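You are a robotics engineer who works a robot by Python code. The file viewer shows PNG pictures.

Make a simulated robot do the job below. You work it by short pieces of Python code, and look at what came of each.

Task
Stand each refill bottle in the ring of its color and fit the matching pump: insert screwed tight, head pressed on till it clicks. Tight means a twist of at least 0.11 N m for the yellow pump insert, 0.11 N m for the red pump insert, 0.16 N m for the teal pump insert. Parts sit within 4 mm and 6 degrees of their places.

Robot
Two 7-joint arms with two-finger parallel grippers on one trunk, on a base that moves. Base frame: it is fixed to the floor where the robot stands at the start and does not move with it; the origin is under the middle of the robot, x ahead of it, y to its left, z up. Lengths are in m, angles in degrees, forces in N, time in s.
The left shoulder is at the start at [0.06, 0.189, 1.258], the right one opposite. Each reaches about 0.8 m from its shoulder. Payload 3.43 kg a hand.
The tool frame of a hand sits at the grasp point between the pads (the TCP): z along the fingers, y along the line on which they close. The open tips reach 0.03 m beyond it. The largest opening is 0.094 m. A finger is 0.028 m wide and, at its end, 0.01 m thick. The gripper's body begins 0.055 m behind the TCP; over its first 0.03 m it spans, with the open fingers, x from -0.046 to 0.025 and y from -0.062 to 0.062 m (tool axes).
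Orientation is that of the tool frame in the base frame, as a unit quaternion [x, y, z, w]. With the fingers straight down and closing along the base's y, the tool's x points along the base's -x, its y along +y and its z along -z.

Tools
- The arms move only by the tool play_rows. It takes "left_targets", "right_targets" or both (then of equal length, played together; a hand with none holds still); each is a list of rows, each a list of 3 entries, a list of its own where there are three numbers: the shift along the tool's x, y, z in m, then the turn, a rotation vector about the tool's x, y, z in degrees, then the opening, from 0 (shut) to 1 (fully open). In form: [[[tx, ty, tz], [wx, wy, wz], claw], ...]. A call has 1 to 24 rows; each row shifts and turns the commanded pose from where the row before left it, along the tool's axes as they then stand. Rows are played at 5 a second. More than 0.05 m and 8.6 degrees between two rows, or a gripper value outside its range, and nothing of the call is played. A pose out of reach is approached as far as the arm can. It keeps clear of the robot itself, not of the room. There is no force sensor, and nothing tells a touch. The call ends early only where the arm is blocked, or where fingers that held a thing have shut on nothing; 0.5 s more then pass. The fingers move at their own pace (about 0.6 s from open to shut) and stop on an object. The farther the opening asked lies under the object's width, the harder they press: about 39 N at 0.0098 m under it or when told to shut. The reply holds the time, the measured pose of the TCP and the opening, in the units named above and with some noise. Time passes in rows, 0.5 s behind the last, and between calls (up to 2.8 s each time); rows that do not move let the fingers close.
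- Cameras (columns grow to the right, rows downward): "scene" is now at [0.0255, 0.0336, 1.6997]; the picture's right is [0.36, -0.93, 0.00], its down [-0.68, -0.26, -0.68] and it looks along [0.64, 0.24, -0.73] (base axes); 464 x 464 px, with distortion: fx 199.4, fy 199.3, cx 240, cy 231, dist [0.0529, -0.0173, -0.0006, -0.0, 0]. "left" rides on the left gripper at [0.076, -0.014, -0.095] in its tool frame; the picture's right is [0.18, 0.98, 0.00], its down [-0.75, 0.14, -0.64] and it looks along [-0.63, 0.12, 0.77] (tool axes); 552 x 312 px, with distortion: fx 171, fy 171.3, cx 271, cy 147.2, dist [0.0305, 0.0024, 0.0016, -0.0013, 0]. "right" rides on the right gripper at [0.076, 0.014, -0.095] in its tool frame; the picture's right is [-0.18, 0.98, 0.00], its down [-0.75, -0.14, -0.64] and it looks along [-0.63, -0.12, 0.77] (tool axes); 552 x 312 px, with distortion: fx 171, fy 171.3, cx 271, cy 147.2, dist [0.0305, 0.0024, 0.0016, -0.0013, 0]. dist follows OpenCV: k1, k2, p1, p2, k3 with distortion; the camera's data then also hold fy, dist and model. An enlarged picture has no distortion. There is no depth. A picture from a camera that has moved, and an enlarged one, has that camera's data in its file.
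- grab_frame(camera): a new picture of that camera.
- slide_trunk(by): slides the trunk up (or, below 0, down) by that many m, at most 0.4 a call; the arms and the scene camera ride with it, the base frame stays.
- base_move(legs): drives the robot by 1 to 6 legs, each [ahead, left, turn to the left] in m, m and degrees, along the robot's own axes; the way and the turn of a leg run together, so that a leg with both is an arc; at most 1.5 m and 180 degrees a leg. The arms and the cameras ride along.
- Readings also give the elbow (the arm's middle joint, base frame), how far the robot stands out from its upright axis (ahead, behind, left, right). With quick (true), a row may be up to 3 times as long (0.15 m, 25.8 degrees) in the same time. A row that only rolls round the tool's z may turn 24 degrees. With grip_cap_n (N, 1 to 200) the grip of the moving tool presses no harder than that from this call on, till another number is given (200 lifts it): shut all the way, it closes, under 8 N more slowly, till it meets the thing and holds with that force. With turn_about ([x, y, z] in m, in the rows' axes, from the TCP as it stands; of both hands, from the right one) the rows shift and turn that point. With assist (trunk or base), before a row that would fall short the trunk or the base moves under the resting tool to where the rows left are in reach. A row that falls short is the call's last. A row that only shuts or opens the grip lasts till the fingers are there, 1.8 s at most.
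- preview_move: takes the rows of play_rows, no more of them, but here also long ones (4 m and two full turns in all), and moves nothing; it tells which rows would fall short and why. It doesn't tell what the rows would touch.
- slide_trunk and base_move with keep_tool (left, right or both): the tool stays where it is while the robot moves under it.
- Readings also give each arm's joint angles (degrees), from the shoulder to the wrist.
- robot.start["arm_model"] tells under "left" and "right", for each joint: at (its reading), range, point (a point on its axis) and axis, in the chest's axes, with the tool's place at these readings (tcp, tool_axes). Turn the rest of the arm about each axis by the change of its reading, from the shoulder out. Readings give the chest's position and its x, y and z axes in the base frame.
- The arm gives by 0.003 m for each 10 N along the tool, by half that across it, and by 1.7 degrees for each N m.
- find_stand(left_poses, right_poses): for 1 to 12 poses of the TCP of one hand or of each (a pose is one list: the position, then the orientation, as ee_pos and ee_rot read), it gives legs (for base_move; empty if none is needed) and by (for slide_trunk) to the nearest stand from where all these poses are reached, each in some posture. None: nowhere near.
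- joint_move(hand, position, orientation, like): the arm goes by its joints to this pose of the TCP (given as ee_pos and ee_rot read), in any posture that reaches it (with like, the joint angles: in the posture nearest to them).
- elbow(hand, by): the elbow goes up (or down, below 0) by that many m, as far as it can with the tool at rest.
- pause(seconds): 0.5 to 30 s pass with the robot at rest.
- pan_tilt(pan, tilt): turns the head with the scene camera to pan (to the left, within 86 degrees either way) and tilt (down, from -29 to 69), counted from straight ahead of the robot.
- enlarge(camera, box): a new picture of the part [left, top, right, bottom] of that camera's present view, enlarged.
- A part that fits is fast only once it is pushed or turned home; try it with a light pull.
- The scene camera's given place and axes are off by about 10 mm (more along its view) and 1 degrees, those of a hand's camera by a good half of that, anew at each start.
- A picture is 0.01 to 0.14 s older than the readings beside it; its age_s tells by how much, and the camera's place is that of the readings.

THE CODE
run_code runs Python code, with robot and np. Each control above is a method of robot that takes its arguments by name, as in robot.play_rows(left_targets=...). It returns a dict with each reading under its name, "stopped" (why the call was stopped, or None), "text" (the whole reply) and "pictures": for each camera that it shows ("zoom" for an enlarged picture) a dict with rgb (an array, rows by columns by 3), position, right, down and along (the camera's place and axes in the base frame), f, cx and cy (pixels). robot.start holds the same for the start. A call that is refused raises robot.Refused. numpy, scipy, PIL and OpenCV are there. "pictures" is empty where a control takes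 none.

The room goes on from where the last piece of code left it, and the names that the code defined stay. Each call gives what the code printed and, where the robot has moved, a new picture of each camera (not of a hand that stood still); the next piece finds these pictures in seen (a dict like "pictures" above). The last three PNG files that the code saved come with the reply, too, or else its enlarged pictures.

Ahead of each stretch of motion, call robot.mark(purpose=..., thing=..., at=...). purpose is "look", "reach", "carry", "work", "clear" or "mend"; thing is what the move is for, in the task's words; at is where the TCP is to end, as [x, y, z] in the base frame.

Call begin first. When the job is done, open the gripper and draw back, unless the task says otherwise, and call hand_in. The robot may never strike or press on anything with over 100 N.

Request:
begin()

```text
The code runs in /workdir/runs/start0.
time_s: 0.0
left_ee_pos: [0.301, 0.2841, 1.2048]
left_ee_rot: [0.001, 1.0, 0.0, 0.0]
left_finger_gap: 0.0939
left_joint angles: [21.5, -5.6, 11.7, 126.6, 0.0, 47.2, -21.5]
left_elbow: [0.0938, 0.2051, 1.5692]
right_ee_pos: [0.3498, 0.0104, 1.2153]
right_ee_rot: [0.001, 1.0, 0.0, 0.0]
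right_finger_gap: 0.0943
right_joint angles: [-34.4, 9.5, 10.0, 107.0, 0.0, 53.5, 34.4]
right_elbow: [0.1518, -0.1248, 1.5523]
trunk travel left (down, up): [-0.83, 0.16]
robot x, y, heading: [-0.001, 0.0011, 0.0]
stands out: [0.403, 0.23, 0.346, 0.279]
chest position: [0.0017, 0.0019, 1.258]
chest axes: [[1.0, 0.0, -0.0007], [0.0, 1.0, -0.0007], [0.0007, 0.0007, 1.0]]
head pan, tilt: [21.0, 46.9]
at 0 s; pictures: scene, right, left
```

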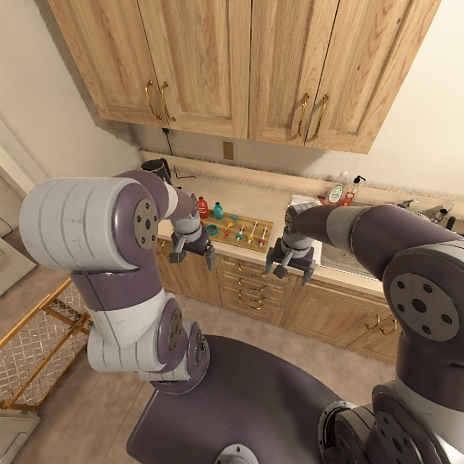

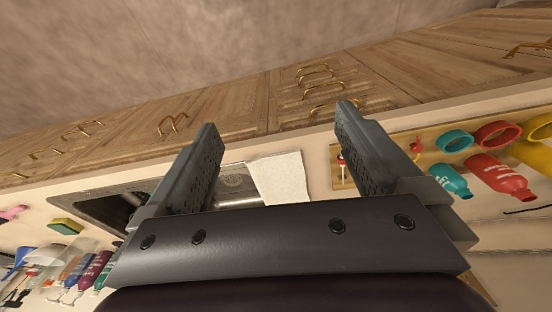

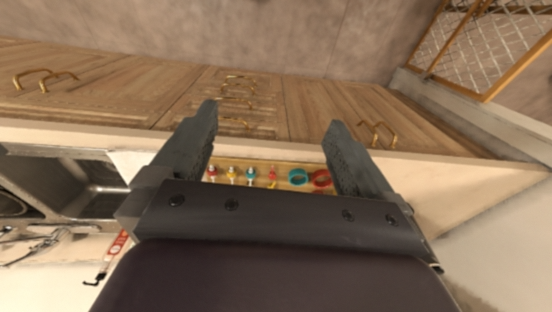

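```python
s=robot.start
print(s.keys())
for k,v in s.items():
    if k not in('pictures','text'): print(k,v)
for k,p in s['pictures'].items():
    print(k,{a:b for a,b in p.items() if a!='rgb'})
z=robot.enlarge(camera='scene',box=[170,170,290,290])
print(z['text'])
print({a:b for a,b in z['pictures']['zoom'].items() if a!='rgb'}, z['pictures']['zoom']['rgb'].shape)
z2=robot.enlarge(camera='right',box=[400,100,552,230])
z3=robot.enlarge(camera='left',box=[200,140,340,210])
```

```text
dict_keys(['stopped', 'text', 'time_s', 'left_ee_pos', 'left_ee_rot', 'left_finger_gap', 'left_joint angles', 'left_elbow', 'right_ee_pos', 'right_ee_rot', 'right_finger_gap', 'right_joint angles', 'right_elbow', 'trunk travel left (down, up)', 'robot x, y, heading', 'stands out', 'chest position', 'chest axes', 'head pan, tilt', 'pictures', 'arm_model'])
stopped None
time_s 0.0
left_ee_pos [0.301, 0.2841, 1.2048]
left_ee_rot [0.001, 1.0, 0.0, 0.0]
left_finger_gap 0.0939
left_joint angles [21.5, -5.6, 11.7, 126.6, 0.0, 47.2, -21.5]
left_elbow [0.0938, 0.2051, 1.5692]
right_ee_pos [0.3498, 0.0104, 1.2153]
right_ee_rot [0.001, 1.0, 0.0, 0.0]
right_finger_gap 0.0943
right_joint angles [-34.4, 9.5, 10.0, 107.0, 0.0, 53.5, 34.4]
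right_elbow [0.1518, -0.1248, 1.5523]
trunk travel left (down, up) [-0.83, 0.16]
robot x, y, heading [-0.001, 0.0011, 0.0]
stands out [0.403, 0.23, 0.346, 0.279]
chest position [0.0017, 0.0019, 1.258]
chest axes [[1.0, 0.0, -0.0007], [0.0, 1.0, -0.0007], [0.0007, 0.0007, 1.0]]
head pan, tilt [21.0, 46.9]
arm_model {'left': {'at': [21.5, -5.56, 11.72, 126.63, 0.0, 47.19, -21.51], 'range': [[-129.0, 129.0], [-18.0, 155.0], [-26.0, 95.0], [2.0, 147.0], [-164.0, 164.0], [-115.0, 55.0], [-172.0, 172.0]], 'point': [[0.0592, 0.188, -0.0994], [0.0591, 0.188, 0.0006], [0.0447, 0.1822, 0.1586], [0.0925, 0.201, 0.3127], [0.1735, 0.2329, 0.2795], [0.2992, 0.2825, 0.1546], [0.2992, 0.2825, 0.0846]], 'axis': [[-0.0007, -0.0007, 1.0], [-0.3666, 0.9304, 0.0004], [-0.3666, 0.9304, 0.0004], [-0.3666, 0.9304, 0.0004], [-0.6831, -0.2694, 0.6788], [-0.3665, 0.9304, 0.0004], [-0.0008, -0.0007, 1.0]], 'slides': [False, False, False, False, False, False, False], 'tcp': [0.2993, 0.2826, -0.0504], 'tool_axes': [[-1.0, 0.0001, -0.0008], [0.0001, 1.0, 0.0007], [0.0008, 0.0007, -1.0]]}, 'right': {'at': [-34.39, 9.55, 9.97, 106.96, 0.0, 53.52, 34.39], 'range': [[-129.0, 129.0], [-18.0, 155.0], [-26.0, 95.0], [2.0, 147.0], [-164.0, 164.0], [-115.0, 55.0], [-172.0, 172.0]], 'point': [[0.0592, -0.1896, -0.0997], [0.0591, -0.1897, 0.0003], [0.0807, -0.1749, 0.1569], [0.1514, -0.1266, 0.295], [0.2258, -0.0756, 0.2716], [0.3479, 0.008, 0.1624], [0.348, 0.008, 0.0924]], 'axis': [[0.0007, 0.0007, -1.0], [-0.5648, 0.8252, 0.0002], [-0.5648, 0.8252, 0.0002], [-0.5648, 0.8252, 0.0002], [0.664, 0.4546, -0.5937], [-0.5648, 0.8252, 0.0001], [0.0008, 0.0007, -1.0]], 'slides': [False, False, False, False, False, False, False], 'tcp': [0.3481, 0.0081, -0.0426], 'tool_axes': [[-1.0, 0.0, -0.0008], [0.0, 1.0, 0.0007],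 [0.0008, 0.0007, -1.0]]}}
scene {'position': array([0.0255, 0.0336, 1.6997]), 'right': array([ 3.587e-01, -9.334e-01,  4.000e-04]), 'down': array([-0.6824, -0.2626, -0.6822]), 'along': array([ 0.6369,  0.2445, -0.7312]), 'f': 199.4, 'cx': 240.0, 'cy': 231.0, 'fy': 199.3, 'dist': array([ 0.0529, -0.0173, -0.0006, -0.    ,  0.    ]), 'model': 'radial', 'age_s': 0.029}
right {'position': array([0.2728, 0.0244, 1.3106]), 'right': array([ 1.841e-01,  9.829e-01, -7.000e-04]), 'down': array([ 0.7535, -0.1407,  0.6422]), 'along': array([ 0.6311, -0.1187, -0.7665]), 'f': 171.0, 'cx': 271.0, 'cy': 147.2, 'fy': 171.3, 'dist': array([ 0.0305,  0.0024,  0.0016, -0.0013,  0.    ]), 'model': 'radial', 'age_s': 0.025}
left {'position': array([0.2255, 0.2706, 1.3018]), 'right': array([-0.1843,  0.9828, -0.001 ]), 'down': array([0.7542, 0.1421, 0.641 ]), 'along': array([ 0.6302,  0.1174, -0.7675]), 'f': 171.0, 'cx': 271.0, 'cy': 147.2, 'fy': 171.3, 'dist': array([ 0.0305,  0.0024,  0.0016, -0.0013,  0.    ]), 'model': 'radial', 'age_s': 0.045}
3.88 times; it has an f, cx and cy of its own
{'position': array([0.0255, 0.0336, 1.6997]), 'right': array([ 3.587e-01, -9.334e-01,  4.000e-04]), 'down': array([-0.6824, -0.2626, -0.6822]), 'along': array([ 0.6369,  0.2445, -0.7312]), 'f': 774.1, 'cx': 270.1, 'cy': 235.8, 'age_s': 0.029} (464, 464, 3)
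at 0 s; pictures: 002_zoom.png, 003_zoom.png, 004_zoom.png
```

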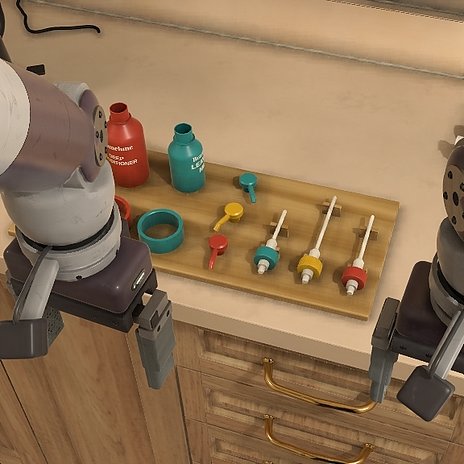

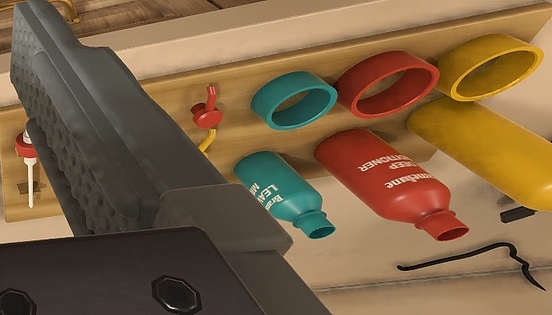

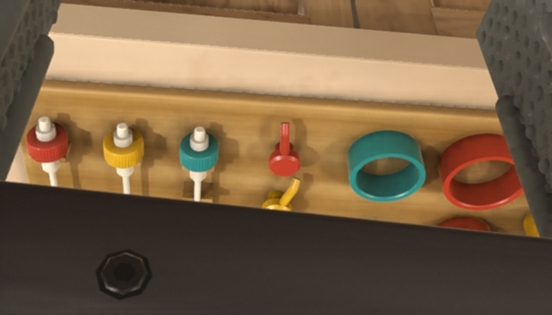

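```python
import cv2
from PIL import Image
from scipy.spatial.transform import Rotation as Rot
from scipy.optimize import least_squares
np.set_printoptions(precision=4,suppress=True,linewidth=160)
def zoom(cam,box):
    return robot.enlarge(camera=cam,box=[float(b) for b in box])['pictures']['zoom']
def ray(p,u,v):
    if 'dist' in p:
        K=np.array([[p['f'],0,p['cx']],[0,p['fy'],p['cy']],[0,0,1]])
        x,y=cv2.undistortPoints(np.array([[[u,v]]],float),K,np.array(p['dist']))[0,0]
    else:
        x,y=(u-p['cx'])/p['f'],(v-p['cy'])/p['f']
    d=x*p['right']+y*p['down']+p['along']
    return np.array(p['position']),d/np.linalg.norm(d)
def proj(p,X):
    X=np.atleast_2d(X)-p['position']
    c=np.stack([X@p['right'],X@p['down'],X@p['along']],1)
    if 'dist' in p:
        K=np.array([[p['f'],0,p['cx']],[0,p['fy'],p['cy']],[0,0,1]])
        return cv2.projectPoints(c,np.zeros(3),np.zeros(3),K,np.array(p['dist']))[0][:,0]
    return np.stack([p['f']*c[:,0]/c[:,2]+p['cx'],p['f']*c[:,1]/c[:,2]+p['cy']],1)
def tri(obs):
    A=np.zeros((3,3));b=np.zeros(3)
    for p,u,v in obs:
        o,d=ray(p,u,v);M=np.eye(3)-np.outer(d,d);A+=M;b+=M@o
    X=np.linalg.solve(A,b)
    res=[np.linalg.norm(np.cross(X-ray(p,u,v)[0],ray(p,u,v)[1])) for p,u,v in obs]
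    return X,np.array(res)
def onz(p,u,v,z):
    o,d=ray(p,u,v);return o+d*(z-o[2])/d[2]
def save(p,name,sc=2):
    im=p['rgb'] if isinstance(p,dict) else p
    Image.fromarray(cv2.resize(im,None,fx=sc,fy=sc,interpolation=cv2.INTER_CUBIC)).save(name)
S0=z['pictures']['zoom'];R0=z2['pictures']['zoom'];L0=z3['pictures']['zoom']
print('teal ring top',tri([(S0,160,224),(R0,302,107),(L0,386,177)]))
print('teal mouth',tri([(S0,183,128),(R0,322,232)]))
print('red mouth',tri([(S0,118,107),(R0,453,233)]))
print('red head',tri([(S0,218,241),(R0,208,119),(L0,284,165)]))
print('red insert collar',tri([(S0,354,277),(L0,47,146)]))
print('yel insert collar',tri([(S0,309,266),(L0,124,151)]))
print('teal insert collar',tri([(S0,266,256),(L0,199,154)]))
A=zoom('scene',[205,200,275,270]);B=zoom('scene',[165,185,235,255])
save(A,'a.png');save(B,'b.png')
```

```text
teal ring top (array([0.6279, 0.4273, 0.9641]), array([0.0074, 0.0055, 0.0088]))
teal mouth (array([0.722 , 0.4235, 1.0576]), array([0.0012, 0.0012]))
red mouth (array([0.7043, 0.5057, 1.0813]), array([0.0014, 0.0014]))
red head (array([0.6407, 0.3491, 0.9513]), array([0.0058, 0.0056, 0.0069]))
red insert collar (array([0.6625, 0.1624, 0.9348]), array([0.0003, 0.0003]))
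yel insert collar (array([0.662 , 0.2231, 0.9311]), array([0.0007, 0.0007]))
teal insert collar (array([0.6648, 0.2844, 0.9225]), array([0.0012, 0.0012]))
at 0 s; pictures: a.png, b.png
```

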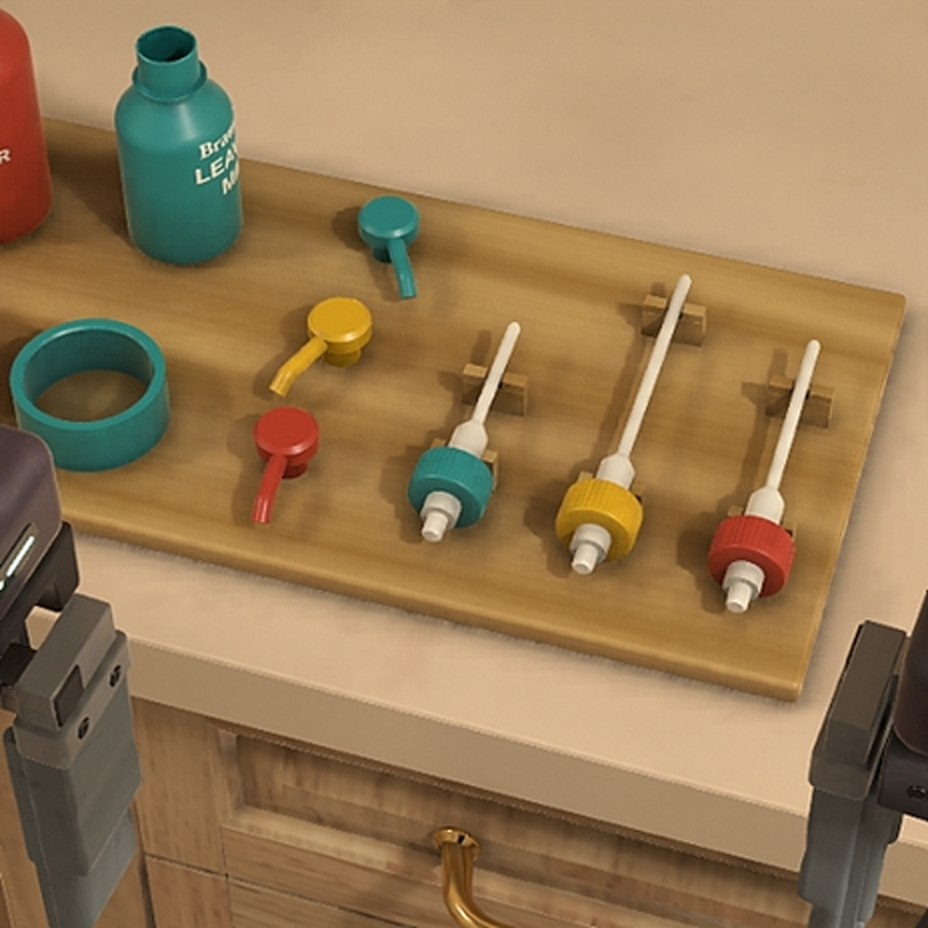

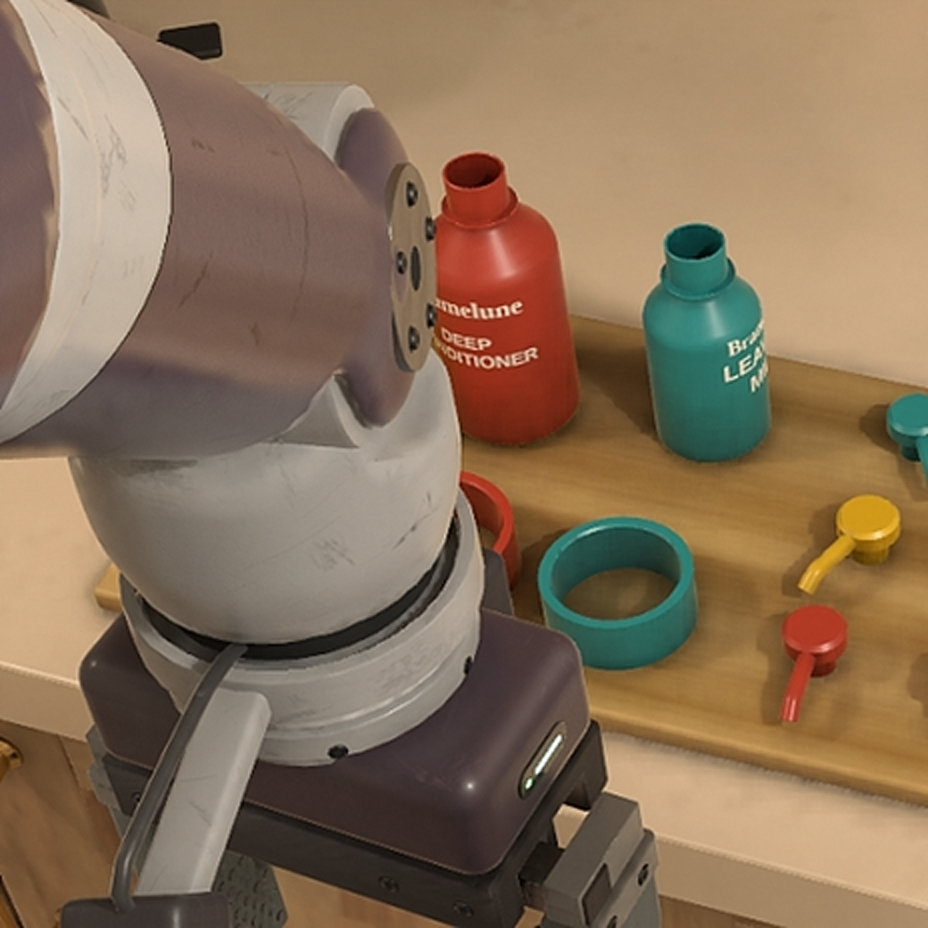

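```python
import time, pickle
def hires(cam,box,sc=6):
    W,H=(464,464) if cam=='scene' else (552,312)
    tw,th=W/sc,H/sc
    l,t,r,b=box
    nx=max(1,int(np.ceil((r-l-tw)/(tw*0.85)))+1);ny=max(1,int(np.ceil((b-t-th)/(th*0.8)))+1)
    tiles=[]
    for x in (np.linspace(l,r-tw,nx) if nx>1 else [np.clip((l+r-tw)/2,0,W-tw)]):
        for y in (np.linspace(t,b-th,ny) if ny>1 else [np.clip((t+b-th)/2,0,H-th)]):
            tiles.append(zoom(cam,[x,y,min(W,x+tw),min(H,y+th)]))
    f=(199.4 if cam=='scene' else 171.)*sc
    x0=min((0-q['cx'])/q['f'] for q in tiles);x1=max((q['rgb'].shape[1]-1-q['cx'])/q['f'] for q in tiles)
    y0=min((0-q['cy'])/q['f'] for q in tiles);y1=max((q['rgb'].shape[0]-1-q['cy'])/q['f'] for q in tiles)
    w,h=int((x1-x0)*f)+1,int((y1-y0)*f)+1;cx,cy=-x0*f,-y0*f
    acc=np.zeros((h,w,3),np.float32);ws=np.zeros((h,w),np.float32)
    for q in tiles:
        k=f/q['f'];M=np.array([[k,0,cx-k*q['cx']],[0,k,cy-k*q['cy']]])
        hh,ww=q['rgb'].shape[:2]
        wt=np.minimum.outer(np.minimum(np.arange(hh),np.arange(hh)[::-1]),np.minimum(np.arange(ww),np.arange(ww)[::-1])).astype(np.float32)+.01
        wt=cv2.warpAffine(wt**2,M,(w,h))
        acc+=cv2.warpAffine(q['rgb'].astype(np.float32),M,(w,h),flags=cv2.INTER_CUBIC,borderMode=cv2.BORDER_REPLICATE)*wt[...,None];ws+=wt
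    out={k:np.mean([q[k] for q in tiles],0) for k in('position','right','down','along')}
    out.update(rgb=np.clip(acc/np.maximum(ws,1e-9)[...,None],0,255).astype(np.uint8),f=f,cx=cx,cy=cy,cam=cam,n=len(tiles),sd=np.std([q['position'] for q in tiles],0))
    return out
t=time.time()
P={}
P['s0']=hires('scene',[150,160,330,290]);print(time.time()-t,P['s0']['n'],P['s0']['sd'])
P['r0']=hires('right',[240,50,552,240],4);print(time.time()-t,P['r0']['n'],P['r0']['sd'])
P['l0']=hires('left',[110,60,420,200],4);print(time.time()-t,P['l0']['n'],P['l0']['sd'])
for k in P: save(P[k],k+'.png',1);print(P[k]['rgb'].shape)
g=robot.grab_frame(camera='left');print(g.keys(),g['text'])
```

```text
3.83628249168396 6 [0. 0. 0.]
8.255728244781494 9 [0. 0. 0.]
11.155321836471558 6 [0. 0. 0.]
(777, 1073, 3)
(755, 1192, 3)
(559, 1217, 3)
dict_keys(['stopped', 'text', 'taken', 'pictures']) taken
at 0 s; pictures: s0.png, r0.png, l0.png
```

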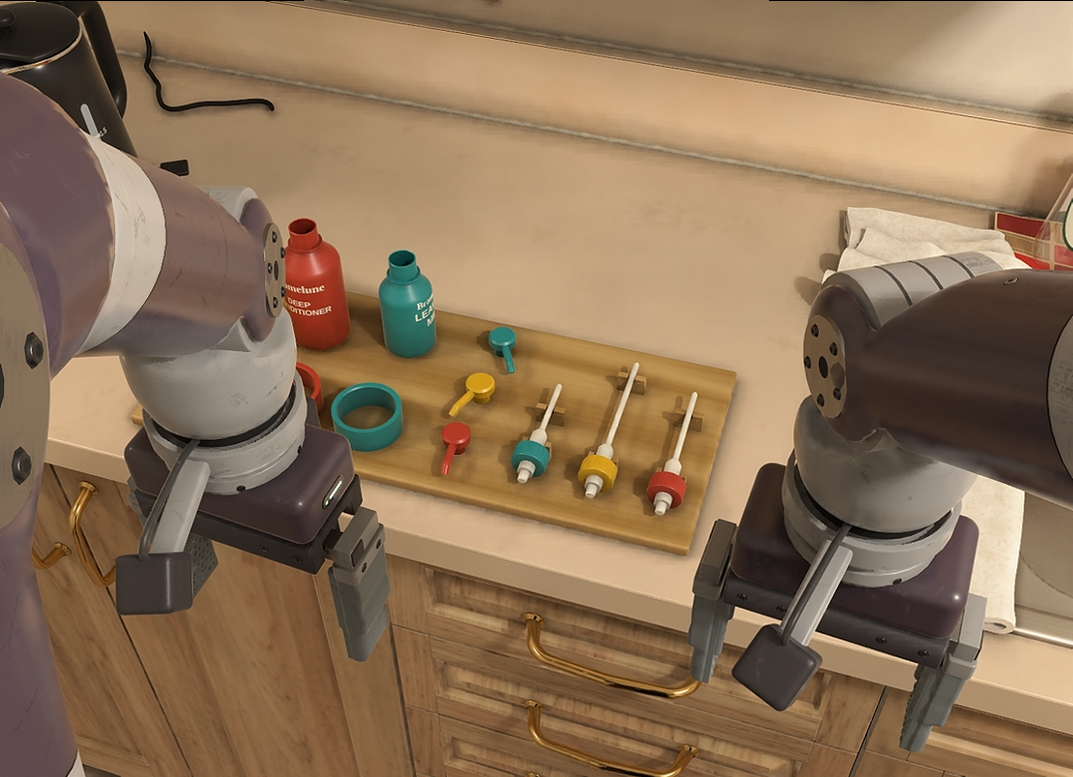

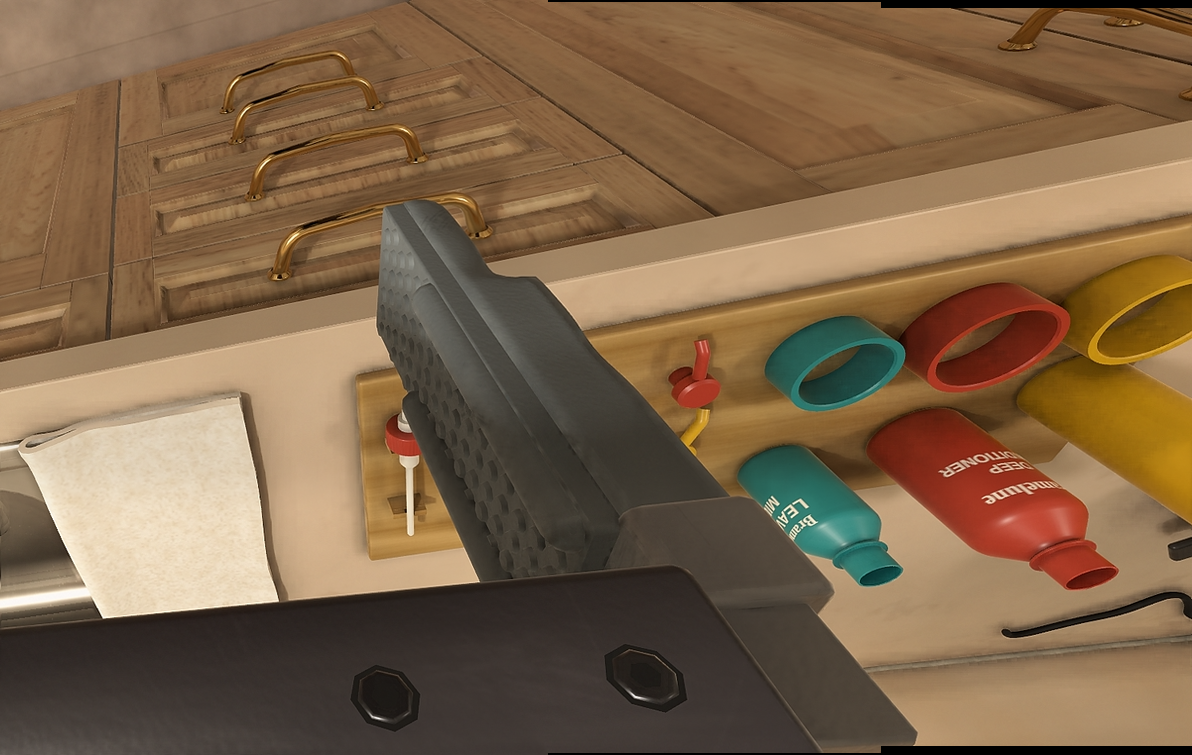

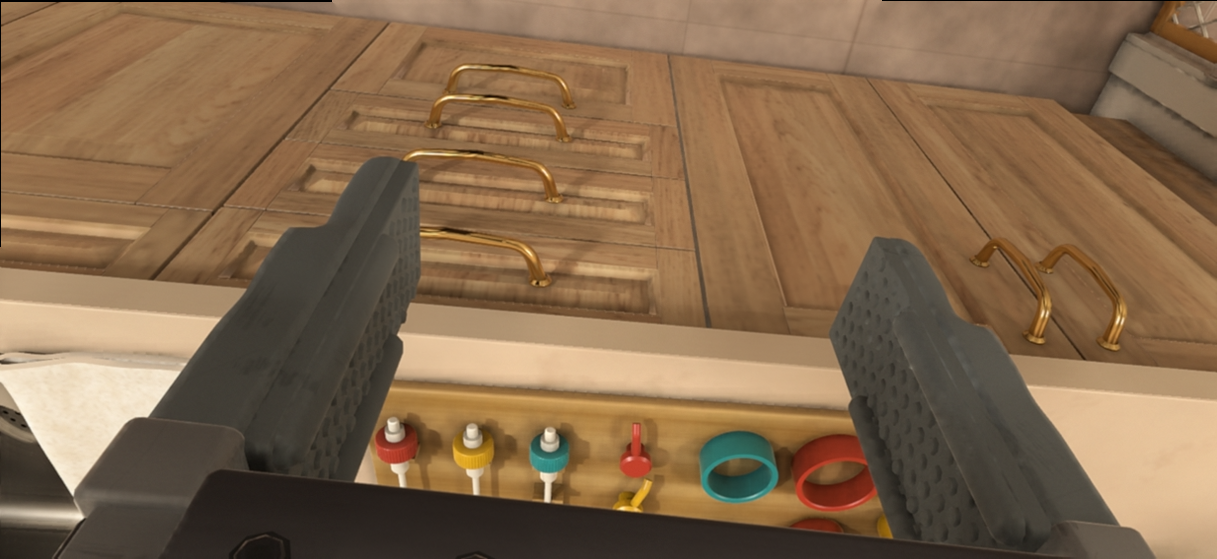

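```python
def Rm(p): 
    M=np.stack([p['right'],p['down'],p['along']],1);u,_,vt=np.linalg.svd(M);return u@vt
def corr(p,d,e=None):
    R=Rm(p);pos=p['position']+R@d[:3];R=R@Rot.from_rotvec(d[3:6]).as_matrix()
    if e is not None: pos=pos+e[:3];R=Rot.from_rotvec(e[3:6]).as_matrix()@R
    q=dict(p);q.update(position=pos,right=R[:,0],down=R[:,1],along=R[:,2]);return q
OBS={
'h1l':{'s0':(532,618),'r0':(483,233),'l0':(541,281)},
'h2l':{'s0':(533,706),'r0':(418,158),'l0':(553,198)},
'h2r':{'s0':(689,750),'r0':(255,197)},
'bFR':{'s0':(687,549),'r0':(357,376)},
'bBR':{'s0':(736,373),'r0':(370,558)},
'r_tip':{'s0':(694,394),'r0':(411,534)},
'r_head':{'s0':(456,432),'r0':(697,393),'l0':(636,464)},
'r_spout':{'s0':(445,472),'r0':(701,342),'l0':(636,425)},
't_ring':{'s0':(366,406),'r0':(848,374),'l0':(739,477)},
't_mouth':{'s0':(401,258),'r0':(881,574)},
'r_mouth':{'s0':(302,226),'r0':(1092,577)},
'cable':{'s0':(272,108),'r0':(1005,632)},
'r_stem':{'s0':(660,512),'l0':(392,422)},
'y_stem':{'s0':(590,494),'l0':(472,427)},
't_stem':{'s0':(522,479),'l0':(550,431)},
}
CAL={c:np.zeros(6) for c in('scene','left','right')}
def ba0():
    names=list(OBS);X0=np.array([tri([(P[k],*uv) for k,uv in OBS[n].items()])[0] for n in names])
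    cams=list(CAL)
    def f(x):
        D={c:x[6*i:6*i+6] for i,c in enumerate(cams)};X=x[18:].reshape(-1,3)
        Q={k:corr(P[k],D[P[k]['cam']]) for k in P}
        r=[(proj(Q[k],X[i])[0]-uv)/1.5 for i,n in enumerate(names) for k,uv in OBS[n].items()]
        for c in cams:
            s=1 if c=='scene' else .55
            r.append(D[c]/(s*np.array([.006,.006,.01,.01,.01,.01])))
        return np.concatenate(r)
    sol=least_squares(f,np.r_[np.zeros(18),X0.ravel()],x_scale=.01)
    for i,c in enumerate(cams): CAL[c]=sol.x[6*i:6*i+6];print(c,CAL[c][:3],np.degrees(CAL[c][3:]))
    print(sol.cost)
    return dict(zip(names,sol.x[18:].reshape(-1,3)))
PT=ba0()
for n in PT: print(n,PT[n])
q=corr(P['s0'],CAL['scene']);zc=PT['bFR'][2]-0.01
print('counter edge',onz(q,400,535,zc),onz(q,690,603,zc),onz(q,50,440,zc))
print('board FL',onz(q,133,417,zc+.01),'kettle',onz(q,130,160,zc+.03))
sc=corr(robot.start['pictures']['scene'],CAL['scene'])
o,d=ray(sc,250,140);print('wall cab lower edge ray',[o+d*(x-o[0])/d[0] for x in(.75,.8,.85,.9)])
o,d=ray(sc,330,152);print('wall cab back',[o+d*(x-o[0])/d[0] for x in(1.1,1.15,1.2)])
print('back of counter',onz(q,540,125,zc))
print('gate',onz(sc,95,325,0),onz(sc,42,410,0),'cab foot',onz(sc,280,327,0.),onz(sc,280,327,0.1))
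W1=hires('scene',[0,0,464,464],2.2);save(W1,'a.png',1)
W2=hires('left',[0,0,552,312],2.2);save(W2,'b.png',1)
```

```text
scene [-0.0029 -0.0002 -0.0058] [-0.1387 -0.2094 -0.3872]
left [-0.0016  0.002  -0.0051] [-0.2531 -0.0838  0.3186]
right [ 0.0008 -0.0021  0.0066] [ 0.1561 -0.0447 -0.3082]
7.419262443951655
h1l [0.5718 0.2536 0.8145]
h2l [0.57   0.2514 0.6659]
h2r [0.5873 0.0982 0.6539]
bFR [0.6299 0.1379 0.8985]
bBR [0.8194 0.1487 0.9287]
r_tip [0.7552 0.1719 0.9539]
r_head [0.6387 0.3495 0.9504]
r_spout [0.5981 0.3417 0.9457]
t_ring [0.6294 0.4304 0.9596]
t_mouth [0.7403 0.4431 1.0358]
r_mouth [0.7194 0.5255 1.0622]
cable [1.0308 0.7574 0.9412]
r_stem [0.6173 0.1612 0.9545]
y_stem [0.6146 0.2197 0.9531]
t_stem [0.6106 0.2776 0.9513]
counter edge [0.5629 0.3714 0.8885] [0.5869 0.1205 0.8885] [0.5437 0.718  0.8885]
board FL [0.5892 0.6563 0.8985] kettle [0.9098 0.8738 0.9185]
wall cab lower edge ray [array([0.75  , 0.2801, 1.3809]), array([0.8   , 0.2969, 1.3588]), array([0.85  , 0.3137, 1.3366]), array([0.9   , 0.3306, 1.3145])]
wall cab back [array([ 1.1   , -0.027 ,  1.2298]), array([ 1.15  , -0.0298,  1.2078]), array([ 1.2   , -0.0327,  1.1858])]
back of counter [1.1882 0.487  0.8885]
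gate [0.1226 1.3074 0.    ] [-0.372  1.198  0.   ] cab foot [ 0.6372 -0.0707  0.    ] [ 0.601  -0.0645  0.1   ]
at 0 s; pictures: a.png, b.png
```

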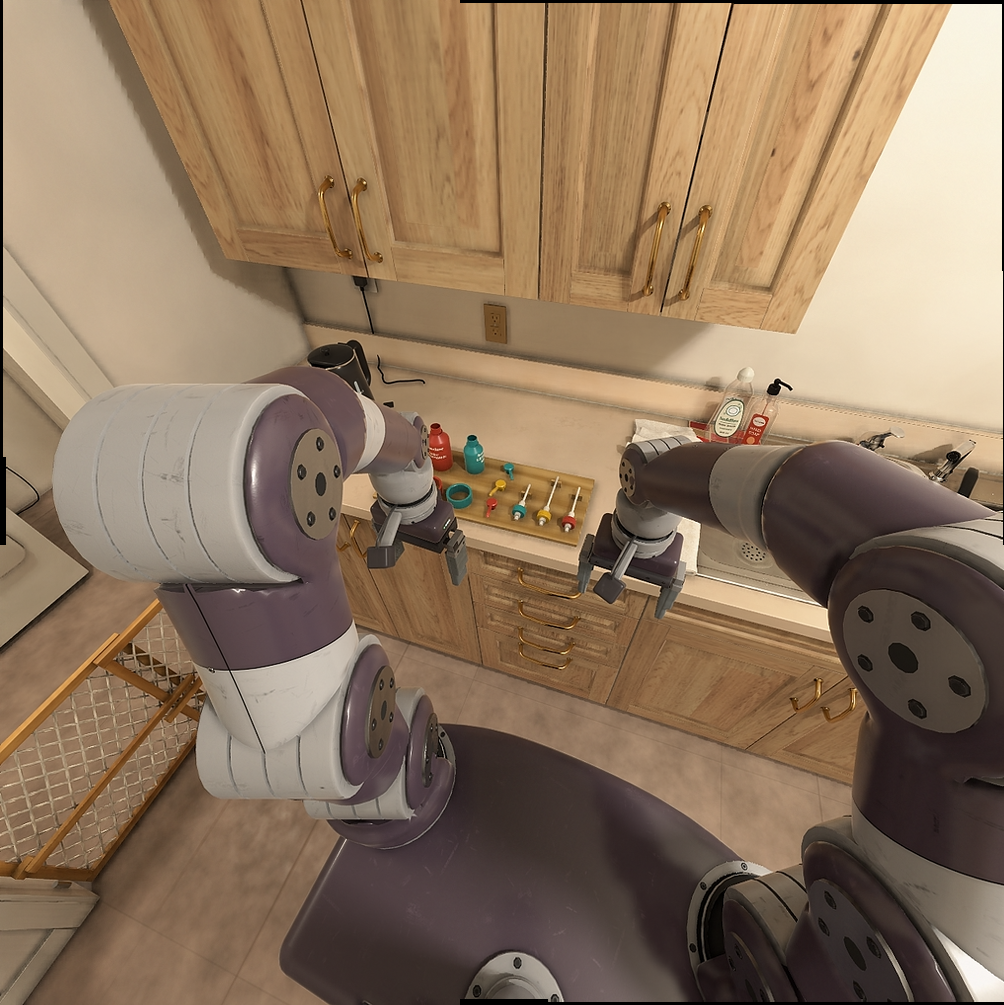

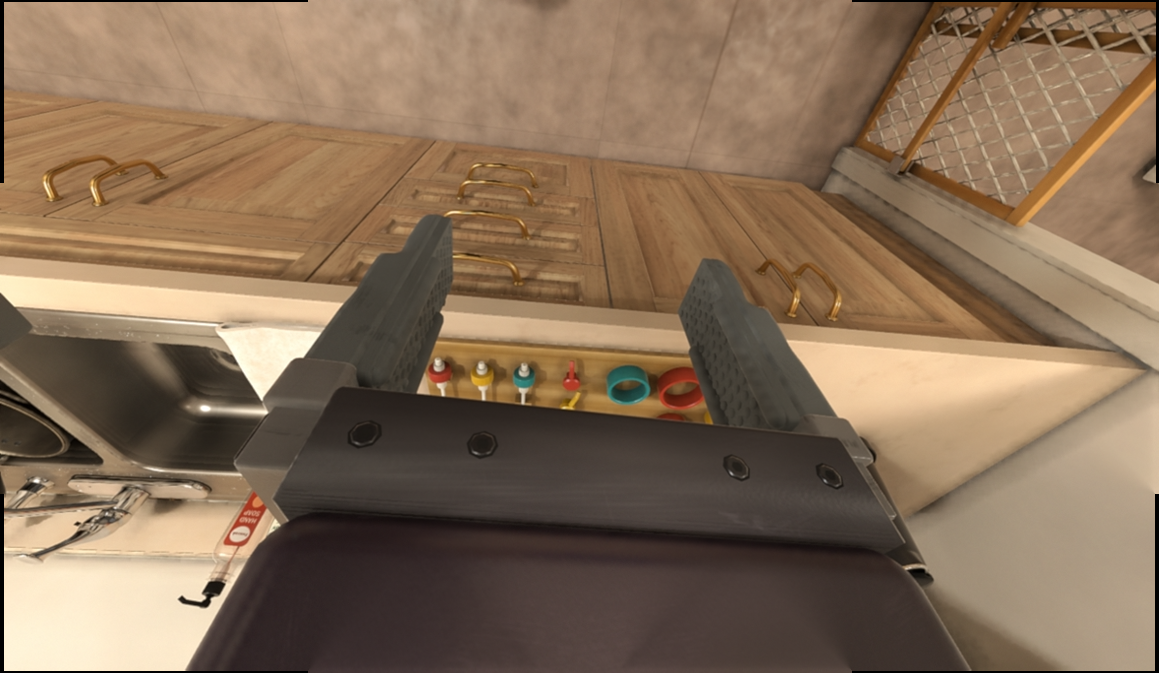

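```python
AM=robot.start['arm_model']
def rv(a,t):
    a=np.array(a,float);a/=np.linalg.norm(a);K=np.array([[0,-a[2],a[1]],[a[2],0,-a[0]],[-a[1],a[0],0]])
    t=np.radians(t);return np.eye(3)+np.sin(t)*K+(1-np.cos(t))*K@K
def fk(h,q,full=False):
    m=AM[h];R=np.eye(3);t=np.zeros(3);pts=[];axs=[]
    for i in range(7):
        p=np.array(m['point'][i]);pts.append(R@p+t);axs.append(R@np.array(m['axis'][i]))
        Ri=rv(m['axis'][i],q[i]-m['at'][i]);t=t+R@(p-Ri@p);R=R@Ri
    pos=R@np.array(m['tcp'])+t;Rt=R@np.array(m['tool_axes']).T
    return (pos,Rt,np.array(pts),np.array(axs)) if full else (pos,Rt)
def ik(h,pos,R,q0,chest,it=80,w=0.02):
    cp,cR=chest;pos=cR.T@(np.array(pos)-cp);R=cR.T@R
    lim=np.array(AM[h]['range']);q=np.array(q0,float)
    for k in range(it):
        p,Rt,pts,axs=fk(h,q,True)
        e=np.r_[pos-p,0.25*cv2.Rodrigues(R@Rt.T)[0].ravel()]
        J=np.vstack([np.cross(axs,p-pts).T,0.25*axs.T])
        Ji=J.T@np.linalg.inv(J@J.T+1e-5*np.eye(6))
        g=np.exp(-np.maximum(q-lim[:,0],-10)/12)-np.exp(-np.maximum(lim[:,1]-q,-10)/12)
        dq=Ji@e+(np.eye(7)-Ji@J)@g*(0.1 if k<it-5 else 0)
        dq=np.degrees(dq);dq*=min(1,15/max(np.abs(dq).max(),1e-9));q+=dq
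    return q,np.linalg.norm(e),np.minimum(q-lim[:,0],lim[:,1]-q).min()
def Rtool(head,pitch,roll=0):
    # fingers along heading, pitched down by pitch; camera on top (pitch 90: camera lies toward heading)
    B=np.array([[0,0,1],[0,-1,0],[1,0,0]],float)
    return rv([0,0,1],head)@rv([0,1,0],pitch)@B@rv([0,0,1],roll)
def chest_at(x,y,hd,dz=0): return np.array([x,y,1.258+dz]),rv([0,0,1],hd)
def test(ch,verbose=True):
    out=[]
    for nm,h,p,R,q0 in [
     ('holdT','left',[.62,.43,.985],Rtool(4,0),[-30,60,30,80,30,-80,160]),
     ('holdR','left',[.615,.51,1.01],Rtool(-10,0),[-30,60,30,80,30,-80,160]),
     ('holdR45','left',[.615,.51,1.01],Rtool(-45,0),[-30,60,30,80,30,-80,160]),
     ('holdY','left',[.61,.6,1.04],Rtool(-10,0),[-30,60,30,80,30,-80,160]),
     ('holdY45','left',[.61,.6,1.04],Rtool(-45,0),[-30,60,30,80,30,-80,160]),
     ('pickT','right',[.735,.44,1.05],Rtool(180,90),[-20,40,20,70,0,50,20]),
     ('pickY','right',[.72,.61,1.11],Rtool(180,90),[-20,40,20,70,0,50,20]),
     ('liftY','right',[.72,.61,1.16],Rtool(180,90),[-20,40,20,70,0,50,20]),
     ('LliftY','left',[.72,.61,1.16],Rtool(180,90),[-20,40,20,70,0,50,20]),
     ('insT','right',[.62,.28,.955],Rtool(4,25),[0,60,30,80,0,-60,160]),
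     ('insR','right',[.625,.16,.955],Rtool(4,25),[0,60,30,80,0,-60,160]),
     ('overY','right',[.62,.6,1.28],Rtool(40,115),[-20,10,20,110,0,50,160]),
     ('overYb','right',[.62,.6,1.28],Rtool(130,115),[-20,10,20,110,0,50,90]),
     ('overYc','right',[.62,.6,1.28],Rtool(200,115),[-20,10,20,110,0,50,0]),
     ('scrY','right',[.62,.6,1.12],Rtool(180,90),[-20,40,20,70,0,50,20]),
     ('headY','right',[.62,.6,1.19],Rtool(180,90),[-20,40,20,70,0,50,20]),
     ('getHT','right',[.76,.355,.97],Rtool(180,90),[-20,40,20,70,0,50,20]),
     ]:
        q,e,m=ik(h,p,R,q0,ch,40);out.append(m)
        if verbose: print('%8s'%nm,np.round(q),round(e,4),round(m,1))
    return out
for c in [(.2,.45,4,0),(.2,.55,4,.1),(.2,.4,20,.1)]:
    print(c);test(chest_at(*c))
```

```text
(0.2, 0.45, 4, 0)
   holdT [-57.  44.  82.  48.  57. -87. 175.] 0.0 -2.8
   holdR [ -34.   35.   83.   74.   20. -101.  184.] 0.0 -12.2
 holdR45 [  -1.   59.   42.   99.  -50. -103.  165.] 0.0 7.3
   holdY [  -6.   35.   73.   93.   -8. -112.  177.] 0.0 -4.9
 holdY45 [ 21.  56.  36. 106. -71. -96. 164.] 0.0 8.2
   pickT [-17.  48.  13.  72.  -0.  47.  21.] 0.0 7.7
   pickY [-34.  65.  -5.  49.  -0.  70.  38.] 0.0 -15.3
   liftY [-34.  63.  -6.  45.  -0.  78.  38.] 0.0 -23.0
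  LliftY [-8. 37.  4. 81.  0. 58.  4.] 0.0 -2.7
    insT [  3.  48.  56. 106.  -3. -94. 178.] 0.0 -6.4
    insR [ 39.  54.  41. 109. -35. -84. 165.] 0.0 7.1
   overY [-39.  67. -11.  24.   2. 125. 184.] 0.0163 -70.0
  overYb [-50.  40.  -3.  65. -24.  85. 107.] 0.0 -30.2
  overYc [-45.  17.   8.  89. -17.  46.  38.] 0.0 9.2
    scrY [-40.  41.   8.  78.  -0.  53.  44.] 0.0 1.5
   headY [-40.  39.  -0.  78.  -0.  63.  44.] 0.0 -8.5
   getHT [-6. 56. 17. 66. -0. 40. 10.] 0.0 14.5
(0.2, 0.55, 4, 0.1)
   holdT [-67.  89.  40.  35.  67. -84. 165.] 0.0 6.5
   holdR [-54.  65.  78.  34.  40. -88. 178.] 0.0 -6.5
 holdR45 [ -25.   80.   39.   77.  -25. -104.  174.] 0.0 -1.6
   holdY [ -37.   54.   82.   55.   24. -100.  185.] 0.0 -12.5
 holdY45 [  -3.   73.   42.   86.  -48. -104.  165.] 0.0 7.0
   pickT [-5. 53. 23. 70. -0. 34.  9.] 0.0 21.0
   pickY [-25.  55.  12.  66.  -0.  46.  29.] 0.0 8.6
   liftY [-25.  51.   9.  69.  -0.  51.  29.] 0.0 3.9
  LliftY [-20.  46.  13.  73.   0.  48.  15.] 0.0 7.2
    insT [ 35.  75.  41.  91. -31. -88. 165.] 0.0 7.1
    insR [ 57.  80.  24.  89. -52. -73. 169.] 0.0 3.4
   overY [-31.  46.  -2.  73.  -2.  88. 176.] 0.0 -32.7
  overYb [-42.  27.   6.  96. -30.  57. 114.] 0.0 -1.9
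  overYc [-34.   8.  19. 110. -22.  20.  37.] 0.0 26.3
    scrY [-30.  35.  27.  86.  -0.  32.  34.] 0.0 22.6
   headY [-30.  28.  21.  90.  -0.  41.  34.] 0.0 14.2
   getHT [ 5. 70. 20. 57. -0. 34. -1.] 0.0 21.0
(0.2, 0.4, 20, 0.1)
   holdT [-59.  76.  68.  29.  43. -85. 175.] 0.0 -3.1
   holdR [ -33.   72.   57.   64.    3. -102.  181.] 0.0 -8.7
 holdR45 [ -8.  87.  22.  81. -57. -95. 172.] 0.0 0.4
   holdY [ -10.   70.   48.   81.  -21. -107.  173.] 0.0 -1.4
 holdY45 [  8.  84.  16.  87. -73. -92. 174.] 0.0 -1.6
   pickT [-6. 51. 25. 72. -0. 32. 26.] 0.0 22.6
   pickY [-23.  65.   4.  57.  -0.  54.  43.] 0.0 1.5
   liftY [-23.  61.   1.  60.  -0.  58.  43.] 0.0 -3.0
  LliftY [-19.  56.   5.  64.   0.  55.  -1.] 0.0 0.2
    insT [  8.  66.  69.  78.   8. -97. 184.] 0.0 -12.4
    insR [ 59.  74.  47.  91. -38. -90. 158.] 0.0 13.5
   overY [-29.  58.  -5.  53.   4.  98. 188.] 0.0 -43.4
  overYb [-40.  42.  -1.  79. -25.  71. 121.] 0.0 -15.8
  overYc [-36.  18.  18.  96. -29.  31.  59.] 0.0 23.7
    scrY [-30.  44.  20.  76.  -0.  40.  50.] 0.0 15.4
   headY [-30.  38.  14.  80.  -0.  47.  50.] 0.0 7.7
   getHT [ 6. 63. 26. 64. -0. 27. 14.] 0.0 28.0
at 0 s; pictures: none, as the robot has not moved
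```

```python
for h in('left','right'):
    p,Rt,pts,axs=fk(h,np.zeros(7),True);print(h,p,'\n',Rt,'\n',np.c_[pts,axs])
q=corr(P['s0'],CAL['scene'])
for h,pxs in(('left',[(117,558),(187,553),(192,608),(118,614)]),('right',[(765,626),(822,659),(783,710),(733,675)])):
    T=np.array(robot.start[h+'_ee_pos'])
    for dz in(.09,.11,.13):
        print(h,dz,[np.round(onz(q,*uv,T[2]+dz)-T,3) for uv in pxs])
def draw(p,pts,name,box=None,sc=2,col=(255,0,255),r=2):
    im=p['rgb'];l=t=0
    if box is not None: l,t,rr,b=[int(v) for v in box];l=max(l,0);t=max(t,0);im=im[t:b,l:rr]
    im=cv2.resize(im,None,fx=sc,fy=sc,interpolation=cv2.INTER_CUBIC)
    if pts is not None and len(pts):
        for u,v in proj(p,np.array(pts)):
            if abs(u)<1e4 and abs(v)<1e4: cv2.circle(im,(int(((u-l+.5)*sc-.5)*16),int(((v-t+.5)*sc-.5)*16)),int(r*16),col,-1,cv2.LINE_AA,4)
    Image.fromarray(im).save(name);return im
def seg(a,b,n=30): return np.linspace(a,b,n)
def boxpts(lo,hi,n=15):
    o=[]
    for ax in range(3):
        for i in(0,1):
            for j in(0,1):
                a=np.array(lo,float);b=np.array(hi,float);k1,k2=[k for k in range(3) if k!=ax]
                a[k1]=b[k1]=(lo,hi)[i][k1];a[k2]=b[k2]=(lo,hi)[j][k2];o.append(seg(a,b,n))
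    return np.vstack(o)
G=np.vstack([boxpts([-.046,-.062,-.085],[.025,.062,-.055]),boxpts([-.014,.047,0],[.014,.057,.03],6),boxpts([-.014,-.057,0],[.014,-.047,.03],6)])
for h,bx,nm,cy in(('left',[90,350,430,690],'a.png',-.014),('right',[670,430,1010,770],'b.png',.014)):
    T=np.array(robot.start[h+'_ee_pos']);R=Rot.from_quat(robot.start[h+'_ee_rot']).as_matrix()
    draw(q,np.vstack([G,[.076,cy,-.095]])@R.T+T,nm,bx,3)
```

```text
left [0.0587 0.1874 0.7935] 
 [[ 1.     -0.0001 -0.0004]
 [ 0.0001  1.     -0.0008]
 [ 0.0004  0.0008  1.    ]] 
 [[ 0.0592  0.188  -0.0994 -0.0007 -0.0007  1.    ]
 [ 0.0591  0.188   0.0006 -0.0001  1.      0.0007]
 [ 0.059   0.1878  0.1594 -0.0001  1.      0.0007]
 [ 0.0936  0.1878  0.3181 -0.0001  1.      0.0007]
 [ 0.0588  0.1877  0.4045  0.0005  0.0008 -1.    ]
 [ 0.0587  0.1876  0.5885 -0.0002  1.      0.0008]
 [ 0.0588  0.1875  0.6585  0.0004  0.0008 -1.    ]]
right [ 0.0585 -0.1903  0.7932] 
 [[ 1.      0.0001 -0.0008]
 [-0.0001  1.     -0.0008]
 [ 0.0008  0.0008  1.    ]] 
 [[ 0.0592 -0.1896 -0.0997  0.0007  0.0007 -1.    ]
 [ 0.0591 -0.1897  0.0003  0.      1.      0.0007]
 [ 0.059  -0.1897  0.1591  0.      1.      0.0007]
 [ 0.0936 -0.1899  0.3178  0.      1.      0.0007]
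 [ 0.0588 -0.1899  0.4043 -0.0008 -0.0007  1.    ]
 [ 0.0587 -0.19    0.5882  0.0001  1.      0.0008]
 [ 0.0586 -0.1902  0.6582 -0.0008 -0.0008  1.    ]]
left 0.09 [array([-0.063,  0.026,  0.09 ]), array([-0.05 , -0.001,  0.09 ]), array([-0.073, -0.018,  0.09 ]), array([-0.087,  0.009,  0.09 ])]
left 0.11 [array([-0.074,  0.012,  0.11 ]), array([-0.061, -0.013,  0.11 ]), array([-0.083, -0.029,  0.11 ]), array([-0.096, -0.004,  0.11 ])]
left 0.13 [array([-0.084, -0.001,  0.13 ]), array([-0.072, -0.025,  0.13 ]), array([-0.093, -0.04 ,  0.13 ]), array([-0.106, -0.017,  0.13 ])]
right 0.09 [array([-0.052,  0.036,  0.09 ]), array([-0.058,  0.012,  0.09 ]), array([-0.085,  0.021,  0.09 ]), array([-0.078,  0.042,  0.09 ])]
right 0.11 [array([-0.066,  0.035,  0.11 ]), array([-0.072,  0.012,  0.11 ]), array([-0.098,  0.021,  0.11 ]), array([-0.09 ,  0.041,  0.11 ])]
right 0.13 [array([-0.08 ,  0.035,  0.13 ]), array([-0.085,  0.013,  0.13 ]), array([-0.11 ,  0.021,  0.13 ]), array([-0.103,  0.04 ,  0.13 ])]
at 0 s; pictures: a.png, b.png
```

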